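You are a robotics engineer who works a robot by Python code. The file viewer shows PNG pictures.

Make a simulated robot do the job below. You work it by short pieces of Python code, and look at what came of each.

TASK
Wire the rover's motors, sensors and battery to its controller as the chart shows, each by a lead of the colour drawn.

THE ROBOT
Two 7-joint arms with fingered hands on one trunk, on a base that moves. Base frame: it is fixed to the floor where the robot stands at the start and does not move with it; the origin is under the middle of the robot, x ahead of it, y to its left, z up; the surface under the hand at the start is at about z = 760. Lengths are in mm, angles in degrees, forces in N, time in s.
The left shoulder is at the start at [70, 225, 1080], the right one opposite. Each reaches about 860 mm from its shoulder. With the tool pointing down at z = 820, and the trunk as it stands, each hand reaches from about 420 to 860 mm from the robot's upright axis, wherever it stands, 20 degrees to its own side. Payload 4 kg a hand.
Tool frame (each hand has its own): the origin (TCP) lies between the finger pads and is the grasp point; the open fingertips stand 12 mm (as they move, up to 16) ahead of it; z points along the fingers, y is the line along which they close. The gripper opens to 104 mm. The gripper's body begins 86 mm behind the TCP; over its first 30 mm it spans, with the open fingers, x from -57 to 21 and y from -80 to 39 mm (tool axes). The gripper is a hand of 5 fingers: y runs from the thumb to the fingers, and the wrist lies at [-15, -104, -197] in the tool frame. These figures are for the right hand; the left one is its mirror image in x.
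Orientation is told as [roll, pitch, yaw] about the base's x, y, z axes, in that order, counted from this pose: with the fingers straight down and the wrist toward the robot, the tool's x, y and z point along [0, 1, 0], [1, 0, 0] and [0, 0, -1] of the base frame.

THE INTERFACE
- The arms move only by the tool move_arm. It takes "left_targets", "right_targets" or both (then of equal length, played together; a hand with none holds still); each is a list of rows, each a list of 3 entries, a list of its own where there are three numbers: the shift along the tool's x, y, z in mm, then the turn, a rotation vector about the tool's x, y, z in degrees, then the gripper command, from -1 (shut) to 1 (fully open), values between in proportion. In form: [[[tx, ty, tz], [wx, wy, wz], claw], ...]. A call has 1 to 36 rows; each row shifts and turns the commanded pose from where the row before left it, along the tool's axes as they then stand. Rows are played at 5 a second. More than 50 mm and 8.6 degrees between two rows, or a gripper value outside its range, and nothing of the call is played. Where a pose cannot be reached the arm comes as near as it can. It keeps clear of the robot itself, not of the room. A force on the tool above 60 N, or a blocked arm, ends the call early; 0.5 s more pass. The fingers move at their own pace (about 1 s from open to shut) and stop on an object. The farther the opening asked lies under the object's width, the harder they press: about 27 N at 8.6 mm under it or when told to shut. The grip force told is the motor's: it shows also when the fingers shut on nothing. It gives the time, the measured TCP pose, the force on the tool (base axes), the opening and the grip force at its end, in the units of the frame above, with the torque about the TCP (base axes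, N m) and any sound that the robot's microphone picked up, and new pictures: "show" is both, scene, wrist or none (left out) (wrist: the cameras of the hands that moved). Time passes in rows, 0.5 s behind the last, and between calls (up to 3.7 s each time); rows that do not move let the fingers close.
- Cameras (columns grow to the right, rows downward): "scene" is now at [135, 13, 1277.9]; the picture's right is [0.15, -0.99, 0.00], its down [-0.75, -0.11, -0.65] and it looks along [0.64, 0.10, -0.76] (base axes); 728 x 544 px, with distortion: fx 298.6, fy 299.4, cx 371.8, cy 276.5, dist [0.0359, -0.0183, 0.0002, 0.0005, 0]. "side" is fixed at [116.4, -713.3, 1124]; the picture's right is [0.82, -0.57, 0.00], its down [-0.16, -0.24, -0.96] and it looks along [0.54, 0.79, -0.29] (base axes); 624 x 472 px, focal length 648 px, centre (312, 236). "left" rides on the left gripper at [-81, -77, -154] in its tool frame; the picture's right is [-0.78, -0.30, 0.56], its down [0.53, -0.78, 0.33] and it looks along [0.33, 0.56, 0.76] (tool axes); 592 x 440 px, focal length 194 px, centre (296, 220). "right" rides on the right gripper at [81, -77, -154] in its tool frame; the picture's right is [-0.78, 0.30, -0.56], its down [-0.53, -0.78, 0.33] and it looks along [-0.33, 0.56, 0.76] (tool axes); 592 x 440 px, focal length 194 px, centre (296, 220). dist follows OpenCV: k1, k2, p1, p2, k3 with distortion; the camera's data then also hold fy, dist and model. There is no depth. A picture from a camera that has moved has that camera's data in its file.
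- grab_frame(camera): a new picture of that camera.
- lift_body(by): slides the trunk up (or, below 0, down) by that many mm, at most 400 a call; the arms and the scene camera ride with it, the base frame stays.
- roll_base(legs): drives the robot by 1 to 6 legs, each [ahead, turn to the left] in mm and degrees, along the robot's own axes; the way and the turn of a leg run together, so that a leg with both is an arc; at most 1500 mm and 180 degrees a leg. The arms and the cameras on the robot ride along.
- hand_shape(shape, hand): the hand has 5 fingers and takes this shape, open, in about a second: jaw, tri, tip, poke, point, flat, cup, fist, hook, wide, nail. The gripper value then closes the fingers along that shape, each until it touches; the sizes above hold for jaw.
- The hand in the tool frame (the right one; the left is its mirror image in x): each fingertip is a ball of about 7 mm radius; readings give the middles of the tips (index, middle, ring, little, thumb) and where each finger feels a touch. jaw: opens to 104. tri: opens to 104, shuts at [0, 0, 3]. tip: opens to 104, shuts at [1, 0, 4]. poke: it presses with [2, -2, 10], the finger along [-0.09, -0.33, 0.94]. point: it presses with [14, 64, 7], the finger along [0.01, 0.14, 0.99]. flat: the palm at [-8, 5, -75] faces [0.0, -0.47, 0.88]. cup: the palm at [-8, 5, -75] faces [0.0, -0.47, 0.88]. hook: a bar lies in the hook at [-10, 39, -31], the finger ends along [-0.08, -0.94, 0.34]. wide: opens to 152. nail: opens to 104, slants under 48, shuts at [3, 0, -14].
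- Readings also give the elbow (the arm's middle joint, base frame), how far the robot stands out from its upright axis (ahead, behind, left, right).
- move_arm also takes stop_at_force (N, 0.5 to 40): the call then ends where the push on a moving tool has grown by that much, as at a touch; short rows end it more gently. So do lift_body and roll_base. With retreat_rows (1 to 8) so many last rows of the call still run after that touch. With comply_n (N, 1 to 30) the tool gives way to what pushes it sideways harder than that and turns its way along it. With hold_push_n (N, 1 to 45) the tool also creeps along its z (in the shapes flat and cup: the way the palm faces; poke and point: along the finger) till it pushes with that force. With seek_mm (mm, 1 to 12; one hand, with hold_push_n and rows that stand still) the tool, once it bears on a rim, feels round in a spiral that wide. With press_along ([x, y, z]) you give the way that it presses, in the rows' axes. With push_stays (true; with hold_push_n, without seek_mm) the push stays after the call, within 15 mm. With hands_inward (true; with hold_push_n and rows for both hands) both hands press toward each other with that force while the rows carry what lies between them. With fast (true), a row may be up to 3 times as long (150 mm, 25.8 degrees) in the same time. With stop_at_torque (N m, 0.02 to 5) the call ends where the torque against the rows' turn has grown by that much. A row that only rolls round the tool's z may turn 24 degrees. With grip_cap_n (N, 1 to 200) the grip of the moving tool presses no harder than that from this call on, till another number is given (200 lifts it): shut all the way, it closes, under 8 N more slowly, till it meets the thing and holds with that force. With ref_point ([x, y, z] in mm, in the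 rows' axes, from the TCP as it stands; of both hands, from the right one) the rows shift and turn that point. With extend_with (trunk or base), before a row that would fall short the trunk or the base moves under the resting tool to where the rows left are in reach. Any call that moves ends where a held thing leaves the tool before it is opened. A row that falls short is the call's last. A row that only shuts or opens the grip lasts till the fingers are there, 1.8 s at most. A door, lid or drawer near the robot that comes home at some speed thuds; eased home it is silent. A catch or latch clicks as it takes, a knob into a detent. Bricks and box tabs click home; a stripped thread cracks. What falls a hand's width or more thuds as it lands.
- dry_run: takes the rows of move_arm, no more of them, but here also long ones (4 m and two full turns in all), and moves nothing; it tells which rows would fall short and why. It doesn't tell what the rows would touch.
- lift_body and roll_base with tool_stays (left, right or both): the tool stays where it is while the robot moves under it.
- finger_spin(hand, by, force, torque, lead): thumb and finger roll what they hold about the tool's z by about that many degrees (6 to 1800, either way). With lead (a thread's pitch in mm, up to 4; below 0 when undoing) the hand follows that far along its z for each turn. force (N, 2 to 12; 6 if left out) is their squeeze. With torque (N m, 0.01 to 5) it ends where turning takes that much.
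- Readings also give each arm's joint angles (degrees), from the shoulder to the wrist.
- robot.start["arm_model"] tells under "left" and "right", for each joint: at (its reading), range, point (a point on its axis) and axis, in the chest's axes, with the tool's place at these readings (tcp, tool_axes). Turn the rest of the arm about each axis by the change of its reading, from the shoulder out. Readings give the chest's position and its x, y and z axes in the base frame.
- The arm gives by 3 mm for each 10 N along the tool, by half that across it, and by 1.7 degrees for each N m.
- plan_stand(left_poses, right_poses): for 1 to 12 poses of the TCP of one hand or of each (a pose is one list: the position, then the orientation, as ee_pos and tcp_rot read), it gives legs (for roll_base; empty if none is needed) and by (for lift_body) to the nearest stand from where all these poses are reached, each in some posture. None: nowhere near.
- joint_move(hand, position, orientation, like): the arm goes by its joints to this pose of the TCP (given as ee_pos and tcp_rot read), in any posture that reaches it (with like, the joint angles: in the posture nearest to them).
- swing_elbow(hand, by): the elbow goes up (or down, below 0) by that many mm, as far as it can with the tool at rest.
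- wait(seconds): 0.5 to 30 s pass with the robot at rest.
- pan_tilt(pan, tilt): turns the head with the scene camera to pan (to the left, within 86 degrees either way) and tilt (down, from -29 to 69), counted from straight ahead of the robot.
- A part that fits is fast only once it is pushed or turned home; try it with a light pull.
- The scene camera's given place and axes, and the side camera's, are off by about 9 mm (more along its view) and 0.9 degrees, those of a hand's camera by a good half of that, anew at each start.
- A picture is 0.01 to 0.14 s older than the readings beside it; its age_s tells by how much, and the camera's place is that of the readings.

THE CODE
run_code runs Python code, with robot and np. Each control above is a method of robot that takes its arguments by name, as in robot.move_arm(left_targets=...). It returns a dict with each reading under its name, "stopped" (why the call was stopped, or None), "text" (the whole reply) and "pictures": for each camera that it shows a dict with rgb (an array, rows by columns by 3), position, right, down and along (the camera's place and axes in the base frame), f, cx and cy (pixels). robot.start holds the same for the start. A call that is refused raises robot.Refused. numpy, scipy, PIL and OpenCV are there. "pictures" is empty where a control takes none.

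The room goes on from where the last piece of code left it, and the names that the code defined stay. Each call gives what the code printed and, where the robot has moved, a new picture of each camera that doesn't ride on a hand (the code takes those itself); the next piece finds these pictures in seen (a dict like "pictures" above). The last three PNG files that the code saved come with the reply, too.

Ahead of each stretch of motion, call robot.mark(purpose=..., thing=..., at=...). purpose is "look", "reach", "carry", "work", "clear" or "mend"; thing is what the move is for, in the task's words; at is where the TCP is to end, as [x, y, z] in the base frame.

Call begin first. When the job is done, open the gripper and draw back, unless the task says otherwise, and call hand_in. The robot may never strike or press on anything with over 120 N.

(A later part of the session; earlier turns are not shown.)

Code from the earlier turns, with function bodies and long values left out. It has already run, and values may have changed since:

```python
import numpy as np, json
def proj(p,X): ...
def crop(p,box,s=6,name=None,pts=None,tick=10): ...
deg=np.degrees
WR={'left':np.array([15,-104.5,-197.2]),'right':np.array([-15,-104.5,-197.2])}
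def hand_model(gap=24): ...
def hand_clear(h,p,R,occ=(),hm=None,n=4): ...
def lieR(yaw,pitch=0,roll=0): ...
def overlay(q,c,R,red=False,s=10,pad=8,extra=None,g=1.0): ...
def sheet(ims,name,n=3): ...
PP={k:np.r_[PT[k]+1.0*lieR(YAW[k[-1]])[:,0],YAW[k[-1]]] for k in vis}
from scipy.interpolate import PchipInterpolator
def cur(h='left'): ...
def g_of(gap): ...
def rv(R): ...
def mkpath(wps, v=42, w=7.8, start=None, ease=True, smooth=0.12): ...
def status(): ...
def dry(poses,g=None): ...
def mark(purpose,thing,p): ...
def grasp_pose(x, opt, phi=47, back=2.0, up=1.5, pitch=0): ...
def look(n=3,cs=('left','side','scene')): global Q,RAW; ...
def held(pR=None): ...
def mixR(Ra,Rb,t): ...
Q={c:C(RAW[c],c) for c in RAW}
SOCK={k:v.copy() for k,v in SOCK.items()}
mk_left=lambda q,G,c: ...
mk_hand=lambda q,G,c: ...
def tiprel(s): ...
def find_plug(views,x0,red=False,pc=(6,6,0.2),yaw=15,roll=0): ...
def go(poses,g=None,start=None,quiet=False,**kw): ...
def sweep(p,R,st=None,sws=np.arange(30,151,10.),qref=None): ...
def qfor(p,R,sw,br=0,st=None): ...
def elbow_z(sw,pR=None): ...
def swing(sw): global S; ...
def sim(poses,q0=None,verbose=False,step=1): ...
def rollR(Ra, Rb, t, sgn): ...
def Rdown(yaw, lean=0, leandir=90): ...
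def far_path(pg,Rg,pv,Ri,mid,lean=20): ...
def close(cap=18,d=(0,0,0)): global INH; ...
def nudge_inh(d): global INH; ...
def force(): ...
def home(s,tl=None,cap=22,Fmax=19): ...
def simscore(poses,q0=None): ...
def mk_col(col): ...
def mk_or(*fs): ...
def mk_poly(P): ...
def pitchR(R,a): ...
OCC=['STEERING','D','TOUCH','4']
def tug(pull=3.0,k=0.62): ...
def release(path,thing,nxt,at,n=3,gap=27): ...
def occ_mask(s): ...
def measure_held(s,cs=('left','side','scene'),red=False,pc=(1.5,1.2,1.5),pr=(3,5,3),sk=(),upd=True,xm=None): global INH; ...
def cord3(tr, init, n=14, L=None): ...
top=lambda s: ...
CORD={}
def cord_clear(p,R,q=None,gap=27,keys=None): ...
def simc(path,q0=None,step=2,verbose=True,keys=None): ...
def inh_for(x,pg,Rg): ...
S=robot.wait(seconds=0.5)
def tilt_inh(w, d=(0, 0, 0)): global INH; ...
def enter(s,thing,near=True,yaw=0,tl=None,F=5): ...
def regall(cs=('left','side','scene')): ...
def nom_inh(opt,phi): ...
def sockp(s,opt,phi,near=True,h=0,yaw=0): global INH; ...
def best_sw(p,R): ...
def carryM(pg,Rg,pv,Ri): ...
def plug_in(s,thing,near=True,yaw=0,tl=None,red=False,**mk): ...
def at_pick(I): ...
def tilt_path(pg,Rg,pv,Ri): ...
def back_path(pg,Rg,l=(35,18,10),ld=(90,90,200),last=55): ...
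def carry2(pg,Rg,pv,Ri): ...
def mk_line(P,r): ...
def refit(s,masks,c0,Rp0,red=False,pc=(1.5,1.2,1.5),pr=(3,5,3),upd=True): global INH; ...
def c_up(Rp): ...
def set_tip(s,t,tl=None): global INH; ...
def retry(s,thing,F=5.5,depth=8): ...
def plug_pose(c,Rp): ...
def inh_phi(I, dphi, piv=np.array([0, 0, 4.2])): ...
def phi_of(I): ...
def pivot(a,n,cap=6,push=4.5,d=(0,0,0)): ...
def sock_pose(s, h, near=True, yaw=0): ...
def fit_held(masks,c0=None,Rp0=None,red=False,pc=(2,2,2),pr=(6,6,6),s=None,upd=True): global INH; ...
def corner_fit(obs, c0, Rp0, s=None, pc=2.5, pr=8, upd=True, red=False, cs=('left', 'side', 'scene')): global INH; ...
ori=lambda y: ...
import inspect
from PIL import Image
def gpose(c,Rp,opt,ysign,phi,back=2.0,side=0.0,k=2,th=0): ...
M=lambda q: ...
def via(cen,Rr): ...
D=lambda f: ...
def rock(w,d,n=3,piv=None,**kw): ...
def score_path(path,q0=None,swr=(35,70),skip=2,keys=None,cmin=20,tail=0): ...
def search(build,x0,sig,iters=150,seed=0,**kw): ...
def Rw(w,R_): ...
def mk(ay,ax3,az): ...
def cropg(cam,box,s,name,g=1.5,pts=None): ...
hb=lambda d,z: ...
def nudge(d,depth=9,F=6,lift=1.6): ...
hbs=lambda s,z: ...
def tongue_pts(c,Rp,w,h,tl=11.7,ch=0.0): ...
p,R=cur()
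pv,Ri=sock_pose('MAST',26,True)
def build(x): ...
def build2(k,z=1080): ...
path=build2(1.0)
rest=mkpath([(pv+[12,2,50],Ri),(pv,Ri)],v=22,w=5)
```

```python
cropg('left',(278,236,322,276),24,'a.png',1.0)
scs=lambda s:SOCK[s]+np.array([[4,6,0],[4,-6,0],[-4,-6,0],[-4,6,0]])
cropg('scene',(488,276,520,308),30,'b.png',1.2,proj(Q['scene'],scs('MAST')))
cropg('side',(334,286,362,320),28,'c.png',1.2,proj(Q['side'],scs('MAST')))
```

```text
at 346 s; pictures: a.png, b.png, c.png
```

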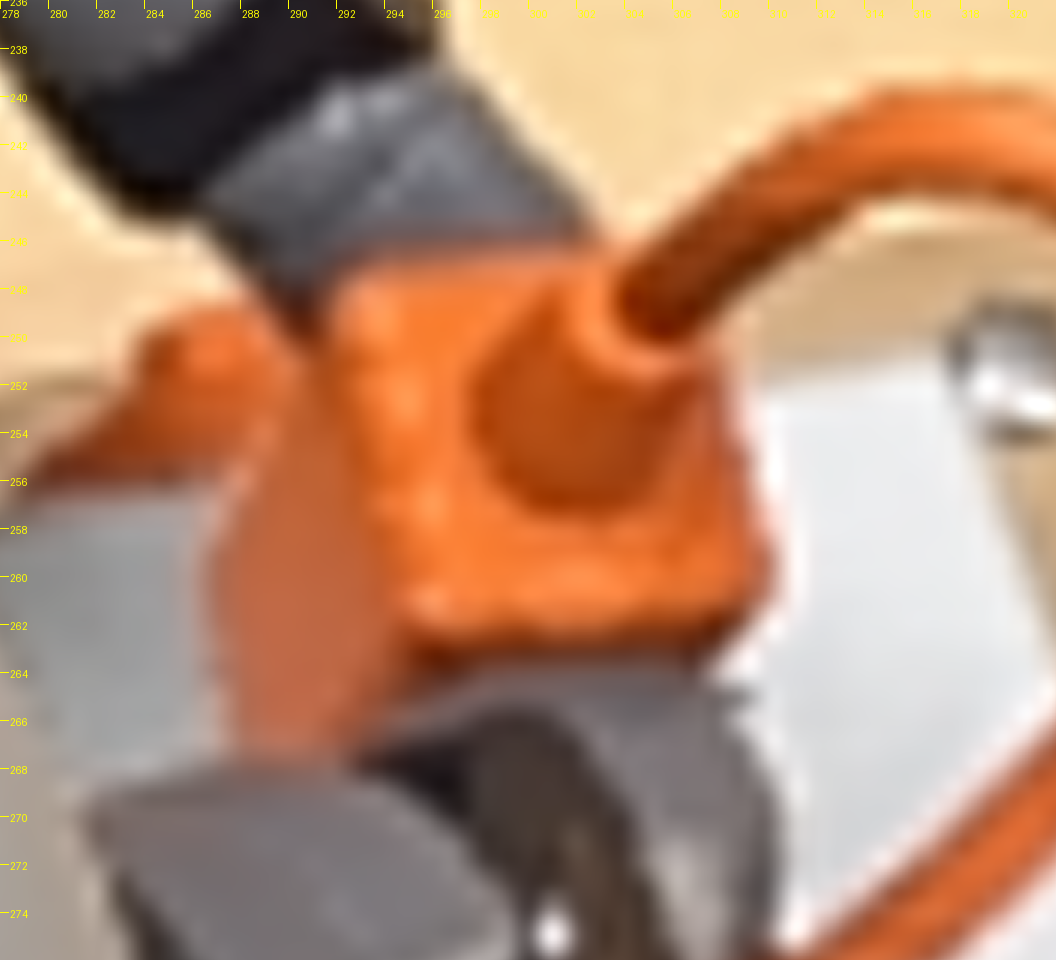

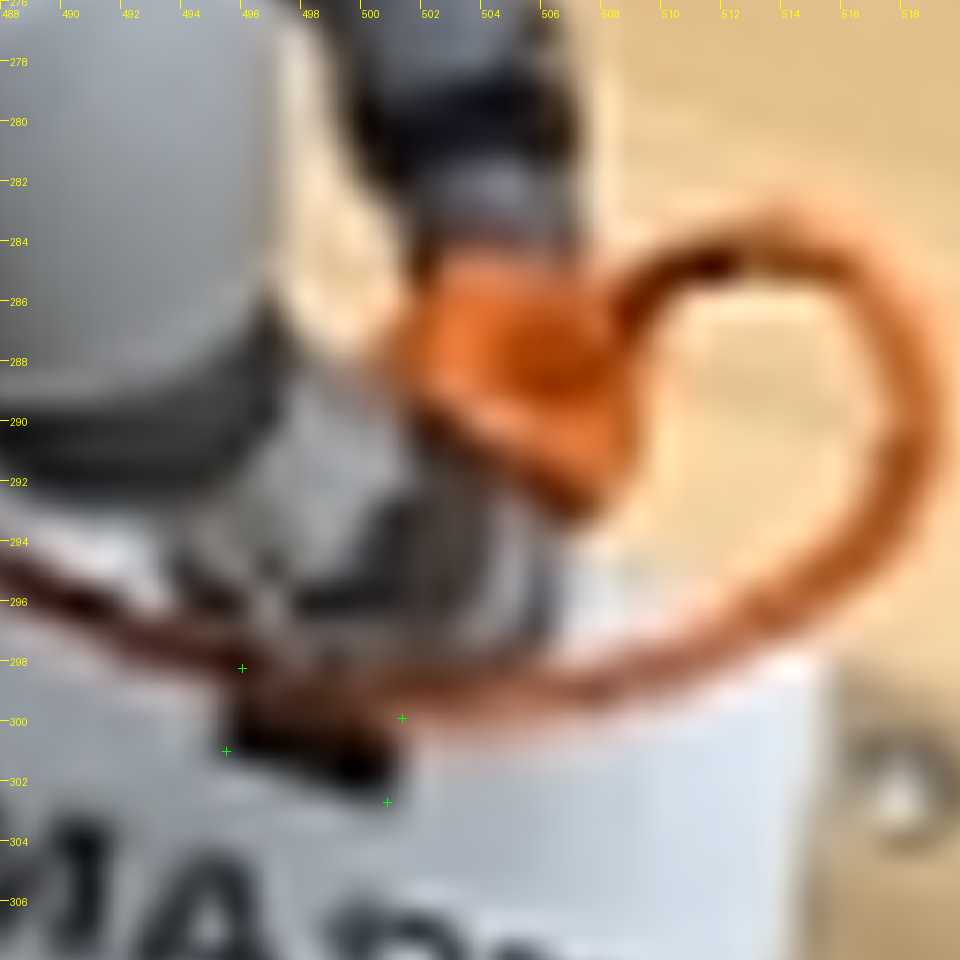

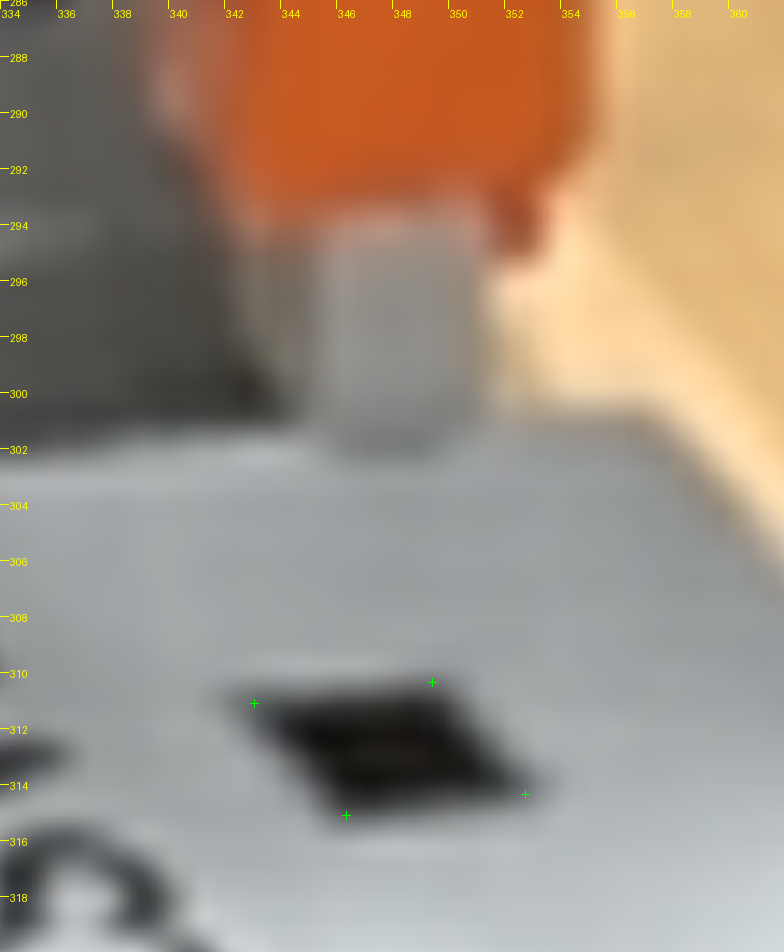

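```python
src=inspect.getsource(corner_fit).replace("def corner_fit(obs,c0,Rp0,s=None,","def corner_fit(obs,c0,Rp0,s=None,lsh=0.25,").replace("x[6:]/0.25","x[6:]/np.repeat([lsh if k=='left' else 0.25 for k in cams],2)")
exec(src); 
obs=[('left','top',(291.7,247.2),0.6),('left','top',(310.5,261.7),0.5),('left','top',(294.6,263.2),0.5),('left','bot',(286.2,258.8),0.6),('left','rt',(305,248.6),0.5),('left','rb',(301.8,253.3),0.6),
     ('side','top',(342.5,273.7),0.6),('side','top',(355.2,272.7),0.5),('side','bot',(342.5,294.4),0.5),('side','bot',(355.1,292.5),0.5),('side','bot',(339.3,289.5),0.8),('side','tip',(345.2,302.6),0.5),('side','tip',(351.3,301.9),0.5),('side','rt',(347.3,263.5),0.6),
     ('scene','top',(503,284),0.6),('scene','top',(501.8,289),0.7),('scene','top',(508.3,292.3),0.6),('scene','rb',(505.8,288),0.5),('scene','rt',(508.3,286.8),0.7)]
c0_,Rp0_=held(); c,Rp=corner_fit(obs,c0_,Rp0_,'MAST',lsh=1.2,pc=2.5,pr=6)
ps,Rs=sock_pose('MAST',0,True); print(ps,deg(rv(Rs@cur()[1].T)),hand_clear('left',ps,Rs,OCC,hand_model(12),3),cord_clear(ps,Rs,qfor(ps,Rs,80),12)[:3])
```

```text
cost 37.3 axis [ 0.06  0.14 -0.99] wide [0.06 0.99 0.14] in hand [ 3.09 -0.56  5.69] phi 50.4 ('tip', array([ 1.  ,  6.77, 14.71]))
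  touches in plug axes [array([ -3.6, -10. ,  -0.2]), array([-4.3,  6.1, -0.6])]
[577.57  31.71 827.85] [-7.89  3.37  3.56] [(6.8, 'curled', 'PUSHER_m'), (10.3, 'tips', 'MAST_m'), (18.1, 'fingers', 'MAST_m')] [(-28, '4', 'wrist'), (3, '2', 'flange'), (95, 'D', 'palm')]
at 346 s; pictures: a.png
```

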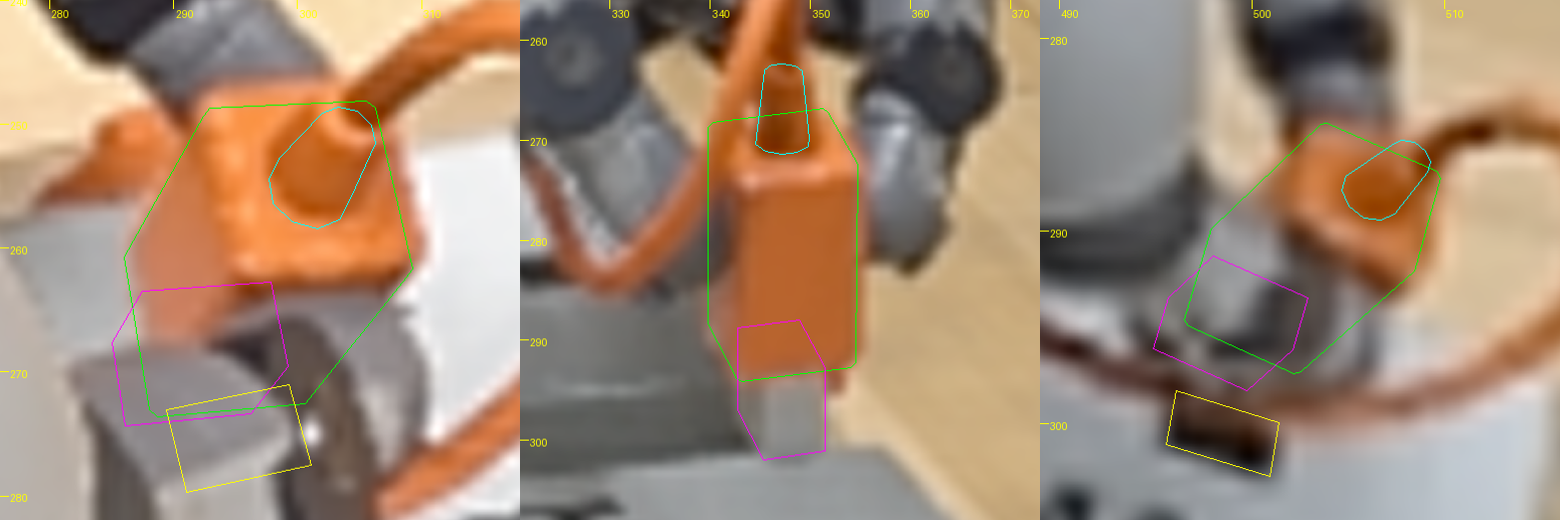

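```python
mark('work','orange lead plug for MAST',sock_pose('MAST',0,True)[0])
go(mkpath([sock_pose('MAST',15.5,True)],v=5,w=2.5,ease=False))
look(6); regall(('side','scene')); c,Rp=held(); print(tiprel('MAST'))
sheet([overlay(Q[k],c,Rp,False,pad=8 if k=='left' else 6,extra=[np.r_[scs('MAST'),scs('MAST')[:1]]],g=1.1) for k in ('left','side','scene')],'a.png')
cropg('side',(334,268,364,320),19,'b.png',1.2,proj(Q['side'],scs('MAST')))
cropg('scene',(488,280,520,310),30,'c.png',1.2,proj(Q['scene'],scs('MAST')))
```

```text
t 347.5 stop: None | p [577.91  31.28 844.4 ] F [-0.73  0.6  -0.7 ] Tq [ 0.01  0.   -0.01] gap 11.4 gf 8.8 
  q [35.2, 51.9, -72.0, 105.9, -6.2, -40.1, 141.8] sw 80 arm clear 27 chest z 1237.5 tips [-0.8, 13.5, 4.5] [0.9, -13.9, 3.1]
   left_touch : [[-0.6, 8.2, 4.2], None, None, None, [0.4, -6.6, 2.8]]
   left joints allow a turn about the tool's z of : [40.0, -140.0]
  err [ 0.34 -0.43  1.05] [-0.05 -0.13 -0.49]
[ 0.39 -0.45  5.05]
at 348 s; pictures: scene, side, a.png, b.png, c.png
```

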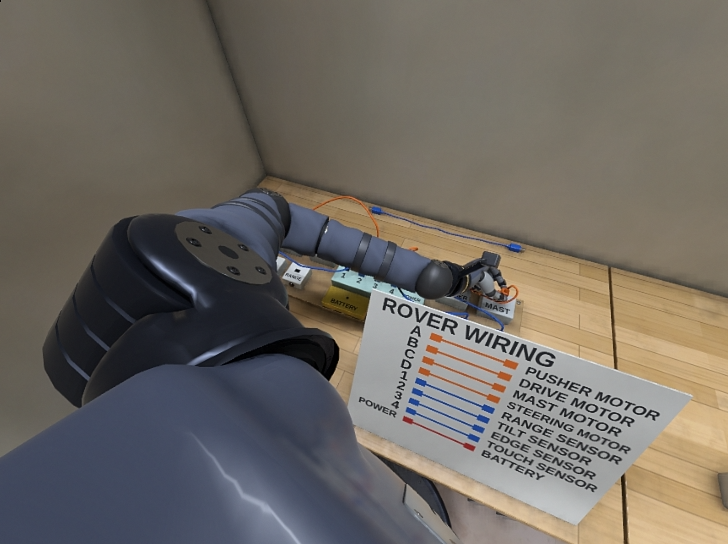

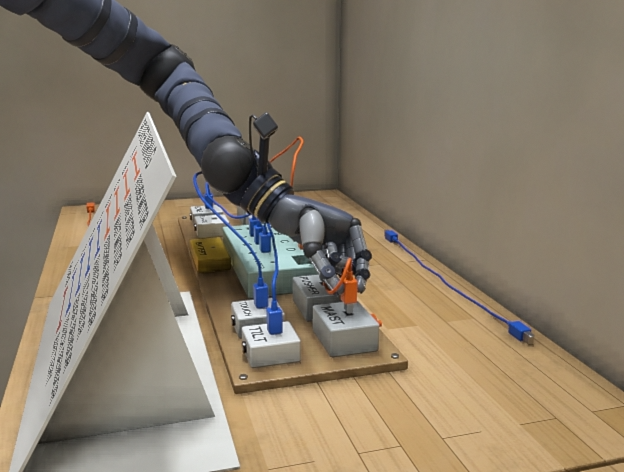

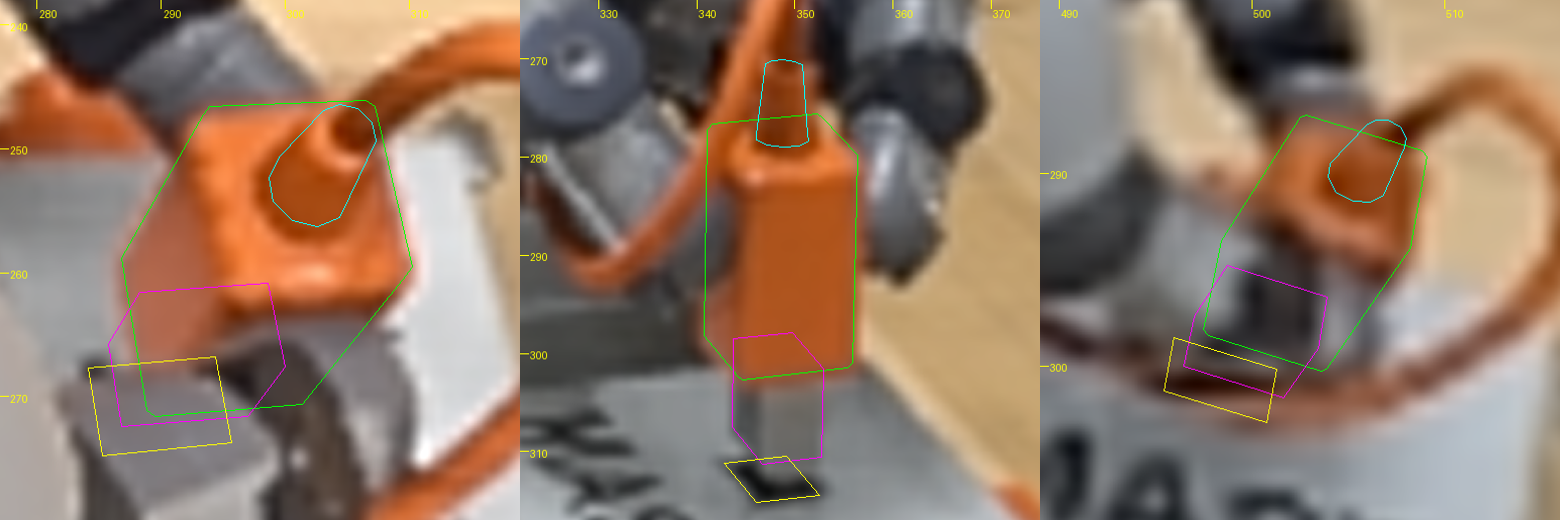

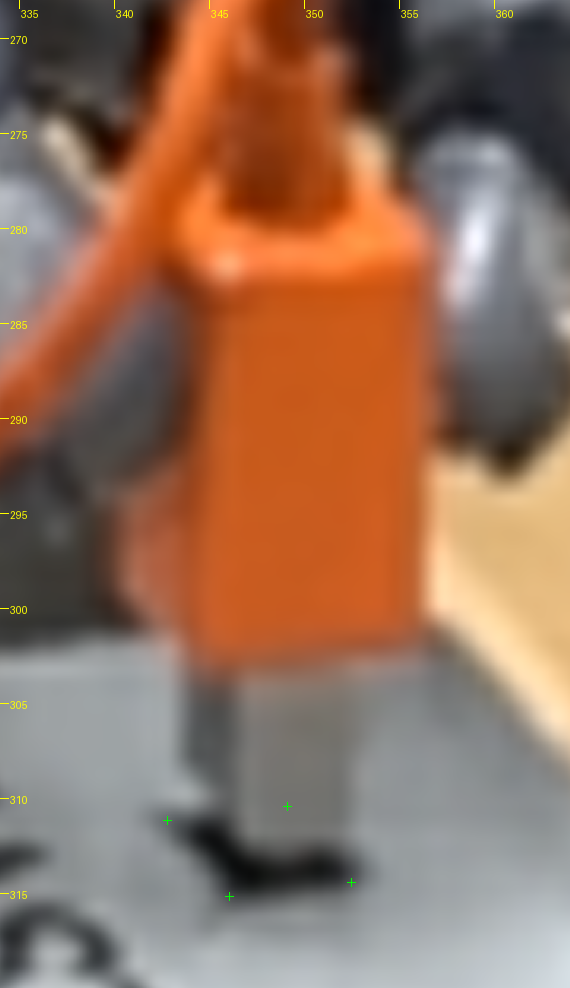

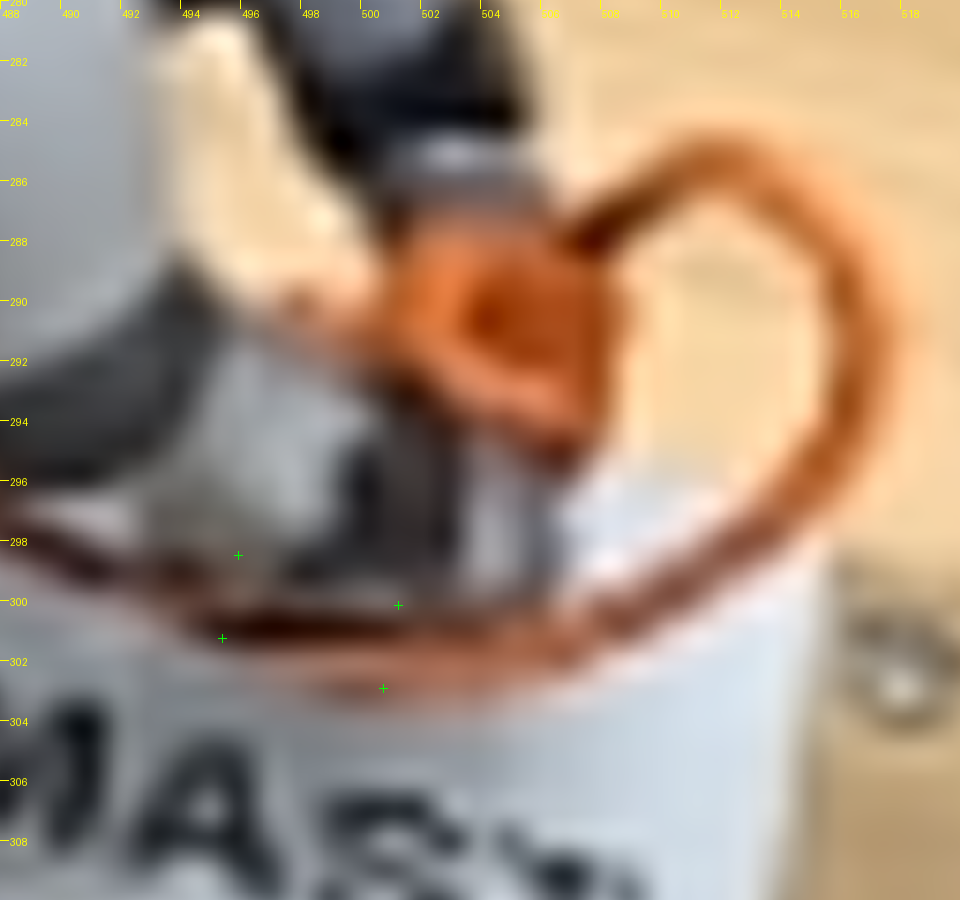

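```python
obs=[('left','top',(291.7,247.2),0.8),('left','top',(310.5,261.7),0.8),('left','top',(294.6,263.2),0.8),('left','bot',(286.2,258.8),0.8),('left','rt',(305,248.6),0.7),
     ('side','top',(344.3,283),0.6),('side','top',(357,281.3),0.5),('side','bot',(343.7,303.6),0.5),('side','bot',(356.3,302),0.5),('side','bot',(340.2,299.3),0.7),('side','tip',(346.3,312.8),0.4),('side','tip',(352.7,312.2),0.4),('side','tip',(343.4,308.7),0.6),('side','rt',(349.1,271.2),0.6),
     ('scene','top',(502,287.2),0.6),('scene','top',(501.2,292),0.7),('scene','top',(507.7,294.7),0.6),('scene','top',(508.8,289.5),0.7),('scene','rb',(505,290.7),0.5)]
c0_,Rp0_=held(); c,Rp=corner_fit(obs,c0_,Rp0_,'MAST',lsh=1.2,pc=2.0,pr=3)
for d in np.eye(3): print(d,proj(Q['scene'],SOCK['MAST']+d)-proj(Q['scene'],SOCK['MAST']),proj(Q['side'],SOCK['MAST']+d)-proj(Q['side'],SOCK['MAST']))
```

```text
cost 28.7 axis [ 0.    0.01 -1.  ] wide [0.01 1.   0.01] in hand [ 4.44 -0.46  6.32] phi 51.3 ('tip', array([0.35, 0.31, 3.61]))
  touches in plug axes [array([-4.6, -9.1, -0.6]), array([-5.8,  5.7, -0.4])]
[1. 0. 0.] [ 0.06 -0.35] [ 0.8  -0.09]
[0. 1. 0.] [-0.45 -0.14] [-0.28 -0.33]
[0. 0. 1.] [ 0.15 -0.22] [ 0.02 -0.77]
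at 348 s; pictures: a.png
```

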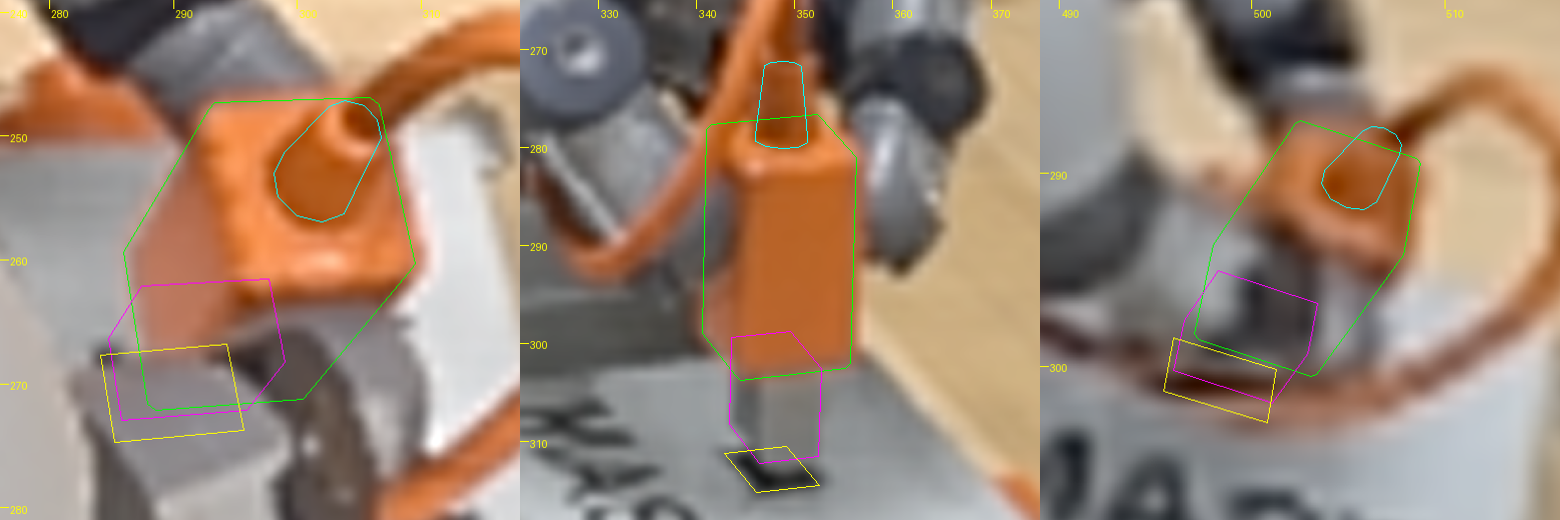

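```python
def push_in(d,depth,F=6,n=7):
    p,R=cur(); d=np.r_[d,0.0]
    go([(p+d*min(1,(i+1)/1.5)+[0,0,-depth*(i+1)/n],R) for i in range(n)],stop_at_force=F)
push_in((-0.2,-0.2),13); print(tiprel('MAST'))
look(4); regall(('side','scene'))
cropg('side',(334,268,364,320),16,'b.png',1.2,proj(Q['side'],scs('MAST')))
```

```text
t 349.4 stop: None | p [579.97  30.49 832.5 ] F [1.04 0.35 5.6 ] Tq [ 0.01 -0.04 -0.03] gap 10.0 gf 20.2 
  q [34.0, 50.9, -71.4, 103.9, -7.9, -38.8, 142.5] sw 80 arm clear 30 chest z 1237.6 tips [-0.4, 11.8, 3.7] [0.6, -12.5, 2.9]
   left_touch : [[0.4, 8.9, 4.3], None, None, None, [-0.2, -6.9, 2.0]]
   left joints allow a turn about the tool's z of : [30.0, -140.0]
  err [ 2.26 -0.59  1.1 ] [-0.18 -0.22  0.11]
[ 2.54 -0.58 -8.29]
no sockets
at 349 s; pictures: scene, side, b.png
```

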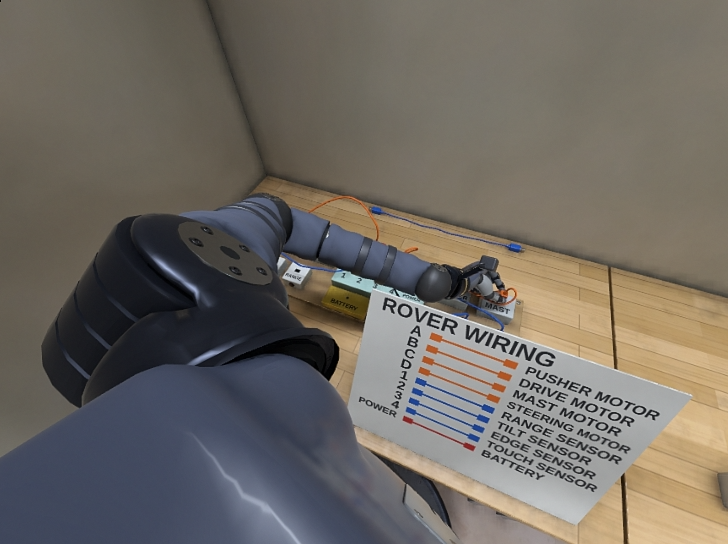

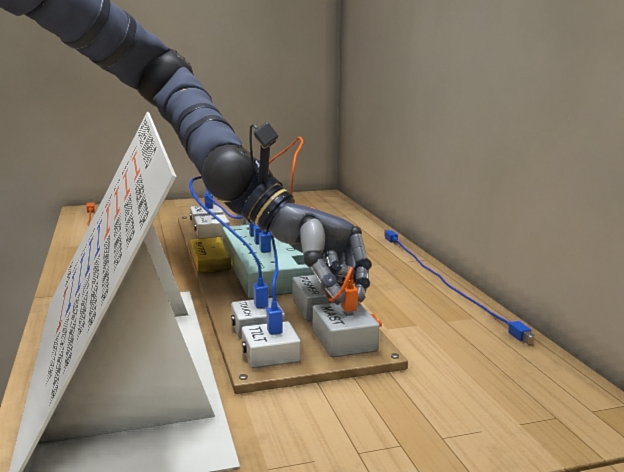

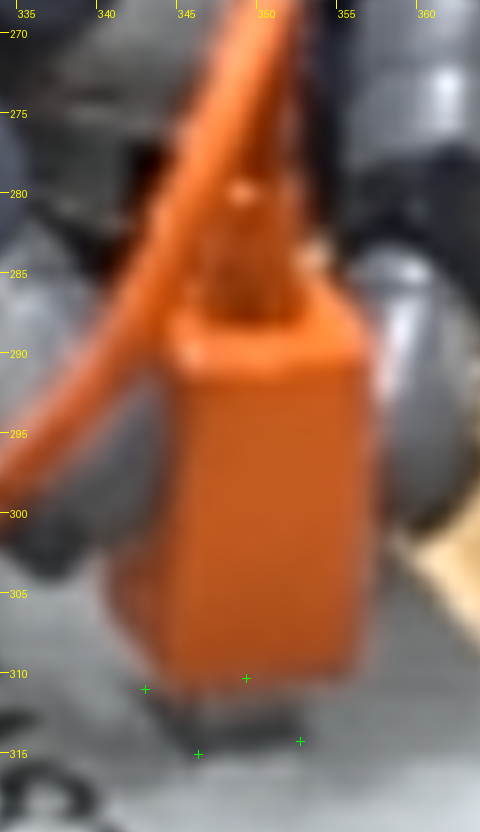

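```python
set_tip('MAST',np.array([1.0,0,-7.2]))
h=home('MAST'); print('heard',h)
if h: ok=tug(); print('held',ok)
status(); look(4); regall(('side','scene'))
cropg('side',(334,275,364,325),16,'b.png',1.2,np.r_[proj(Q['side'],hbs('MAST',0)),proj(Q['side'],hbs('MAST',27.5))])
```

```text
tip [-1.26 -0.25 -9.8 ] F [1.01 1.08 9.6 ] grip 22.2 None None
  tip [ -0.71   0.15 -13.5 ] F [-2.18  1.48 10.2 ] grip 22.3 snap None
heard snap
tug: rose 2.8 F [-1.43  0.9  -3.06]
held True
t 352.9 stop: None | p [577.97  30.14 829.  ] F [-2.09  0.57 -3.7 ] Tq [-0.03  0.09  0.04] gap 9.2 gf 22.3 
  q [33.4, 50.6, -71.0, 103.5, -8.0, -38.6, 142.2] sw 79 arm clear 32 chest z 1237.2 tips [-2.6, 11.6, 3.7] [1.7, -12.8, 2.8]
   left_mean force : [-1.07, 1.31, -3.06]
   left_touch : [[-1.6, 8.5, 4.4], None, None, None, [0.7, -7.3, 2.6]]
   right_mean force : [-0.42, -0.46, 0.15]
   left joints allow a turn about the tool's z of : [30.0, -140.0]
no sockets
at 353 s; pictures: scene, side, b.png
```

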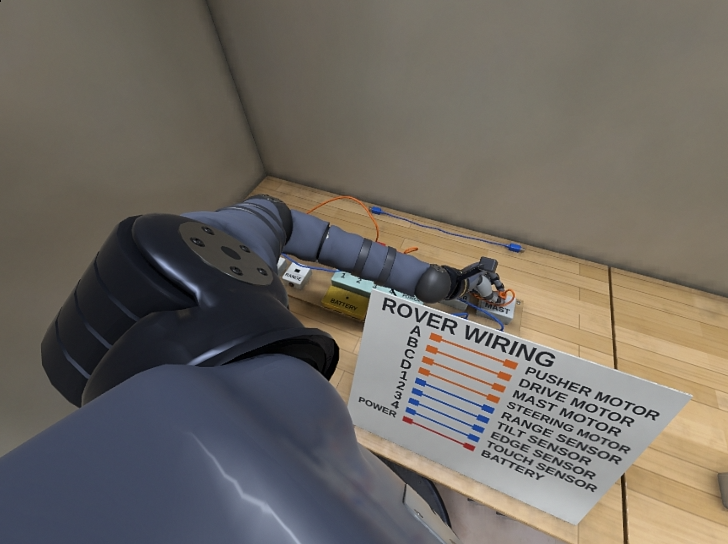

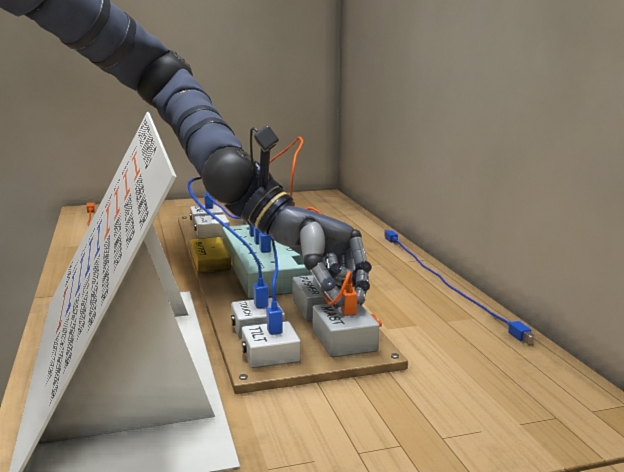

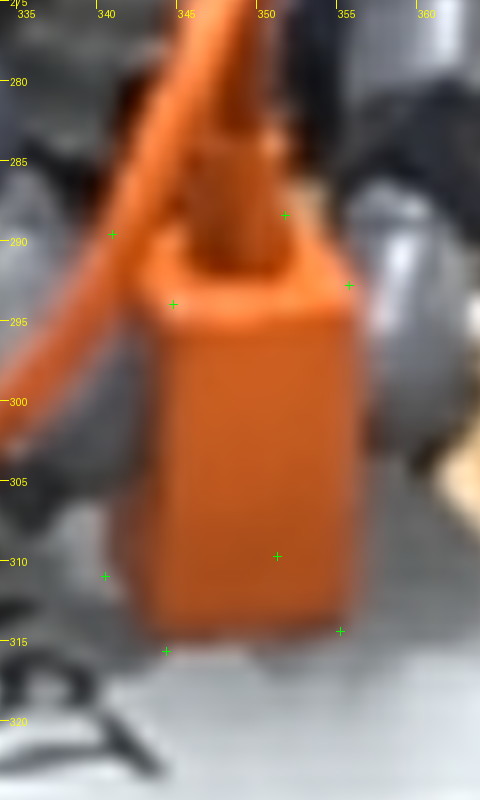

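```python
OCC.append('MAST')
CORD['C']=PchipInterpolator(np.arange(7),np.array([top('C'),(590,295,872),(590,230,865),(575,130,845),(560,50,845),(570,15,870),top('MAST')]))(np.linspace(0,6,60))
def gp_wall(x,dyaw,pitch,phi=47,shift=2.0):
    xx=np.array(x,float); xx[3]+=dyaw; pg,Rg=grasp_pose(xx,2,phi,2,1.5,pitch); return pg+[-shift,0,0],Rg
for dyaw,pitch in ((0,0),(5,0),(8,0),(8,3),(11,2)):
    pg,Rg=gp_wall(PP['B3R'],dyaw,pitch); print(dyaw,pitch,best_sw(pg,Rg),hand_clear('left',pg,Rg,OCC,hand_model(22),4))
pg,Rg=gp_wall(PP['B3R'],8,3); sweep(pg,Rg,sws=np.arange(50,111,10.))
p,R=cur()
path=mkpath([(p+[2,8,22],R),(p+[25,15,70],R),((730,10,885),mixR(R,Rg,0.7)),(pg+[-10,0,55],Rg)],v=30,w=6); qs=simc(path,step=2)
```

```text
0 0 (60, 130) [(0.8, 'fingers', 'back'), (0.9, 'palm', 'back'), (1.5, 'curled', 'back'), (7.2, 'curled', 'table')]
5 0 (60, 130) [(4.4, 'curled', 'back'), (5.1, 'fingers', 'back'), (5.9, 'palm', 'back'), (7.2, 'curled', 'table')]
8 0 (60, 130) [(6.3, 'curled', 'back'), (7.2, 'curled', 'table'), (7.7, 'fingers', 'back'), (9.0, 'palm', 'back')]
8 3 (60, 130) [(7.4, 'curled', 'back'), (8.4, 'curled', 'table'), (11.0, 'fingers', 'back'), (11.7, 'fingers', 'table')]
11 2 (60, 130) [(8.0, 'curled', 'table'), (9.0, 'curled', 'back'), (11.4, 'fingers', 'table'), (12.6, 'fingers', 'back')]
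  sw 50 room -6 body 70 [ 43.  20. -45.  39.  25. -15.  77.] [-155.   15. -103.]
  sw 60 room 6 body 75 [ 46.  22. -55.  39.  22. -13.  90.] [-158.   13.  -90.]
  sw 70 room 18 body 79 [ 49.  24. -66.  39.  17. -12. 105.] [-163.   12.  -75.]
  sw 80 room 29 body 82 [ 52.  25. -77.  39.  10. -11. 121.] [-170.   11.  -59.]
  sw 90 room 40 body 85 [ 56.  25. -88.  39.   2. -11. 139.] [-178.   11.  -41.]
  sw 100 room 50 body 87 [ 59.  25. -99.  39.  -6. -11. 157.] [174.  11. -23.]
  sw 110 room 58 body 88 [  63.   24. -110.   39.  -14.  -12.  174.] [166.  12.  -6.]
n=11 room 30@0 body 98 joint 31(j7)@0 hand (4.9, 'tips', 'plugMAST')@0 max dq 10 end sw 81 [ 55.  34. -78.  58.  15. -22. 119.]
cords (-40, '4', 'wrist') @ 0
  0 [579.  36. 844.] sw 80 [ 35.  53. -71. 106.  -6. -40. 141.] (4.9, 'tips', 'plugMAST') (-40, '4', 'wrist')
  2 [601.  45. 899.] sw 82 [ 42.  58. -72. 111.   5. -41. 136.] (47.7, 'tips', 'plugMAST') (-10, '4', 'wrist')
  4 [651.  32. 896.] sw 81 [ 47.  53. -73. 101.  10. -39. 130.] (65.7, 'tips', 'plugMAST') (23, '4', 'wrist')
  6 [713.  12. 889.] sw 81 [ 54.  46. -76.  86.  15. -35. 124.] (88.2, 'curled', 'back') (49, '4', 'forearm')
  8 [759.   9. 865.] sw 81 [ 56.  40. -77.  72.  17. -29. 120.] (43.5, 'curled', 'back') (54, '4', 'forearm')
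  10 [785.   8. 826.] sw 81 [ 55.  34. -78.  58.  15. -22. 119.] (17.4, 'curled', 'back') (39, '4', 'forearm')
  10 [785.   8. 826.] sw 81 [ 55.  34. -78.  58.  15. -22. 119.] (17.4, 'curled', 'back') (39, '4', 'forearm')
at 353 s; pictures: none, as the robot has not moved
```

```python
p,R=cur(); mark('clear','orange lead plug in MAST',path[2][0])
go([(p+[0.5,0,-2],R),(p+[0.5,0,-2.5],R)]+path[:3],g_of(23),quiet=True); print(S['stopped'],force())
if not S['stopped']:
    mark('reach','blue lead for 1-RANGE',path[-1][0]); go(path[3:],g_of(22))
look(4); regall()
x=find_plug([(Q['left'],mk_left),(Q['side'],mk_hand),(Q['scene'],mk_hand)],PP['B3R'],pc=(3,3,0.2),yaw=4); print(x,PP['B3R'])
sheet([overlay(Q[k],x[:3],lieR(x[3]),False,pad=14 if k=='left' else 8,g=1.1) for k in ('left','side','scene')],'a.png')
wl=proj(Q['left'],np.array([[835,v_,760] for v_ in range(-80,200,20)]))
crop(RAW['left'],(150,80,450,340),4,'b.png',pts=wl,tick=20)
```

```text
None [-0.13 -0.57 -0.1 ]
t 356.5 stop: None | p [783.7   10.25 826.9 ] F [-0.95 -0.32  0.3 ] Tq [ 0.    0.   -0.01] gap 23.2 gf 0.1 
  q [54.7, 34.1, -77.5, 58.3, 14.6, -22.0, 119.1] sw 81 arm clear 71 chest z 1236.8 tips [-0.4, 18.3, 4.1] [-0.1, -18.3, 2.2]
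   left joints allow a turn about the tool's z of : [60.0, -80.0]
  err [-1.64  1.83  0.99] [-0.15 -0.33 -0.2 ]
no sockets
[800.06   5.43 767.29 -86.35] [798.13   4.25 767.   -88.92]
at 356 s; pictures: scene, side, a.png, b.png
```

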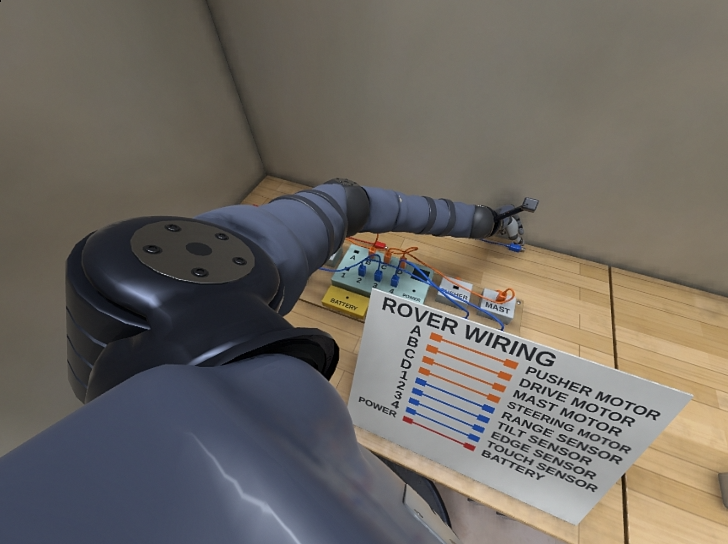

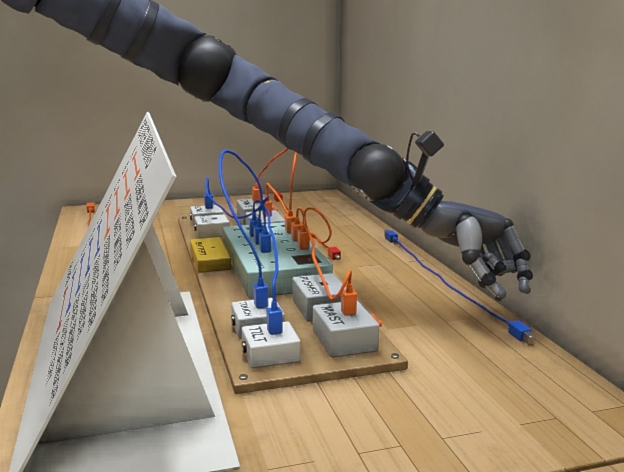

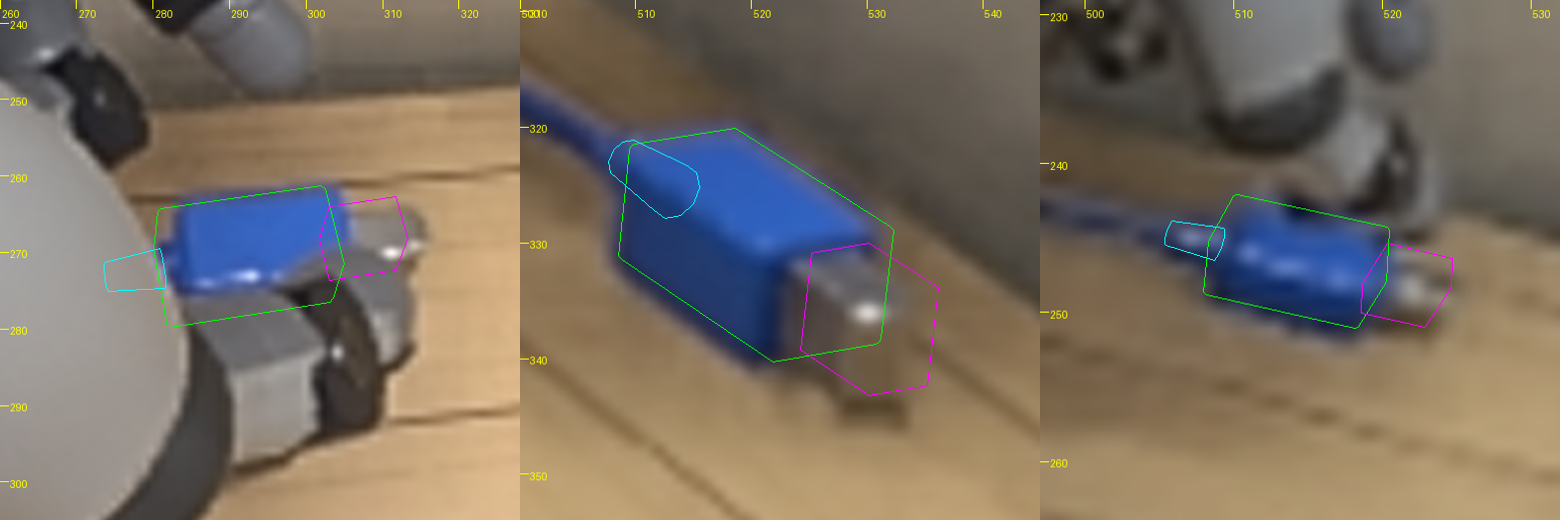

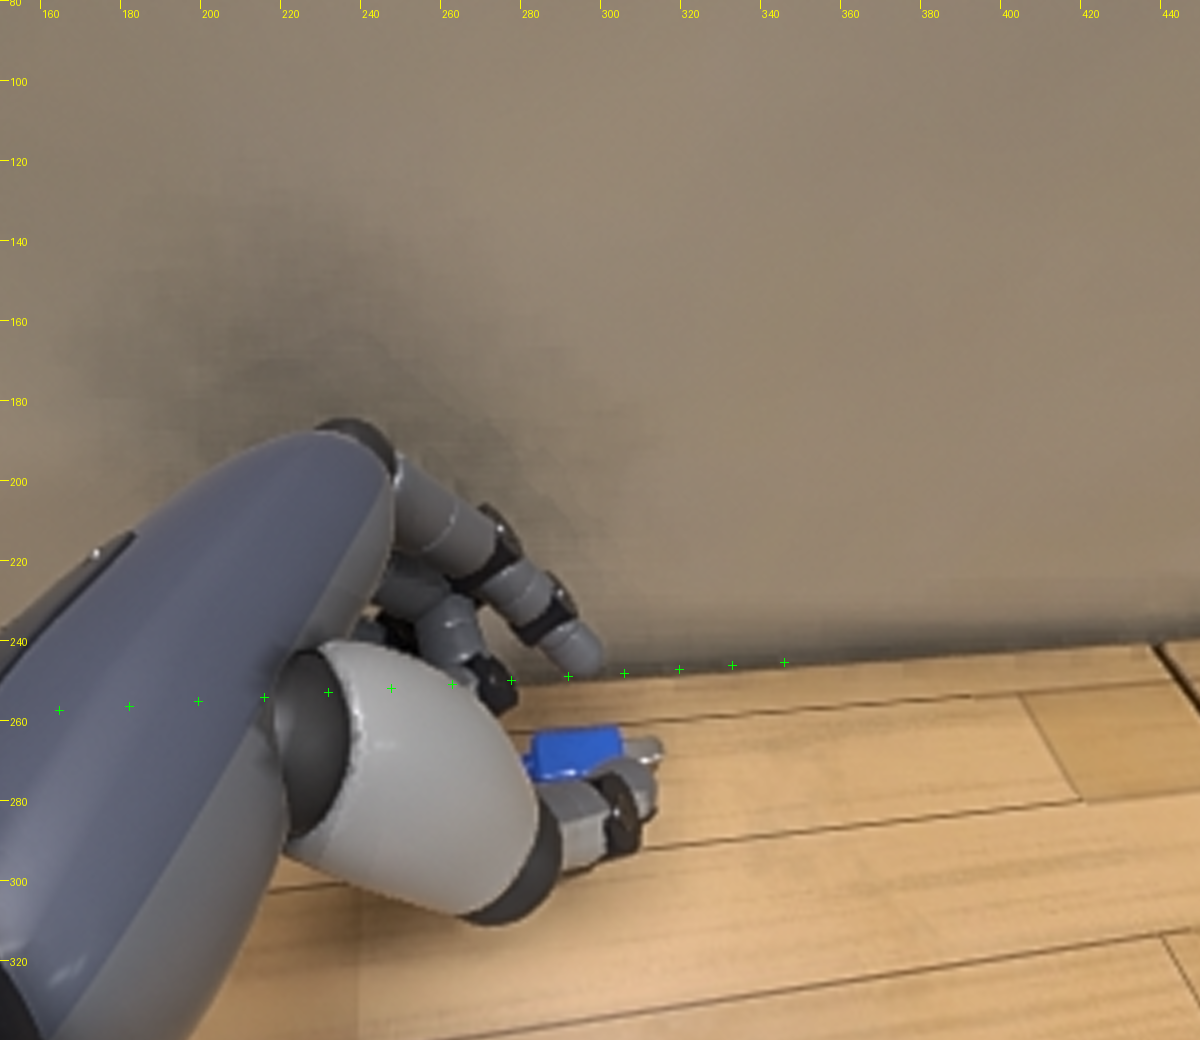

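```python
xl=find_plug([(Q['left'],mk_left)],PP['B3R'],pc=(3,3,0.2),yaw=2); print(xl)
x=0.6*xl+0.4*np.array(PP['B3R']); x[2]=767
pg,Rg=gp_wall(x,8,3,shift=2.2); print(pg,hand_clear('left',pg,Rg,OCC,hand_model(22),3))
mark('reach','blue lead for 1-RANGE',pg)
go(mkpath([(pg+[-1.5,0,24],Rg),(pg+[0,0,10],Rg)],v=16,w=6),g_of(22),quiet=True); print(cur()[0],force())
look(3); xl=find_plug([(Q['left'],mk_left)],x,pc=(3,3,0.2),yaw=2); p,R=cur(); tips=[p+R@np.array(t) for t in (S['left_fingertips'][0],S['left_fingertips'][4])]; tt=[((t-xl[:3])@lieR(xl[3])).round(1) for t in tips]; print(xl,tt)
sheet([overlay(Q['left'],xl[:3],lieR(xl[3]),False,pad=22,s=8,g=1.1)],'a.png')
cropg('side',(470,250,560,360),8,'b.png',1.2)
```

```text
[801.62   2.64 767.01 -89.67]
[797.26   7.47 770.91] [(5.3, 'curled', 'back'), (8.4, 'curled', 'table'), (8.7, 'fingers', 'back')]
[798.47   5.81 779.8 ] [-0.13  0.06  0.7 ]
[800.44   3.16 767.06 -89.47] [array([-2.3, 16.7, 11. ]), array([  1.5, -19.7,  10.2])]
at 358 s; pictures: scene, side, a.png, b.png
```

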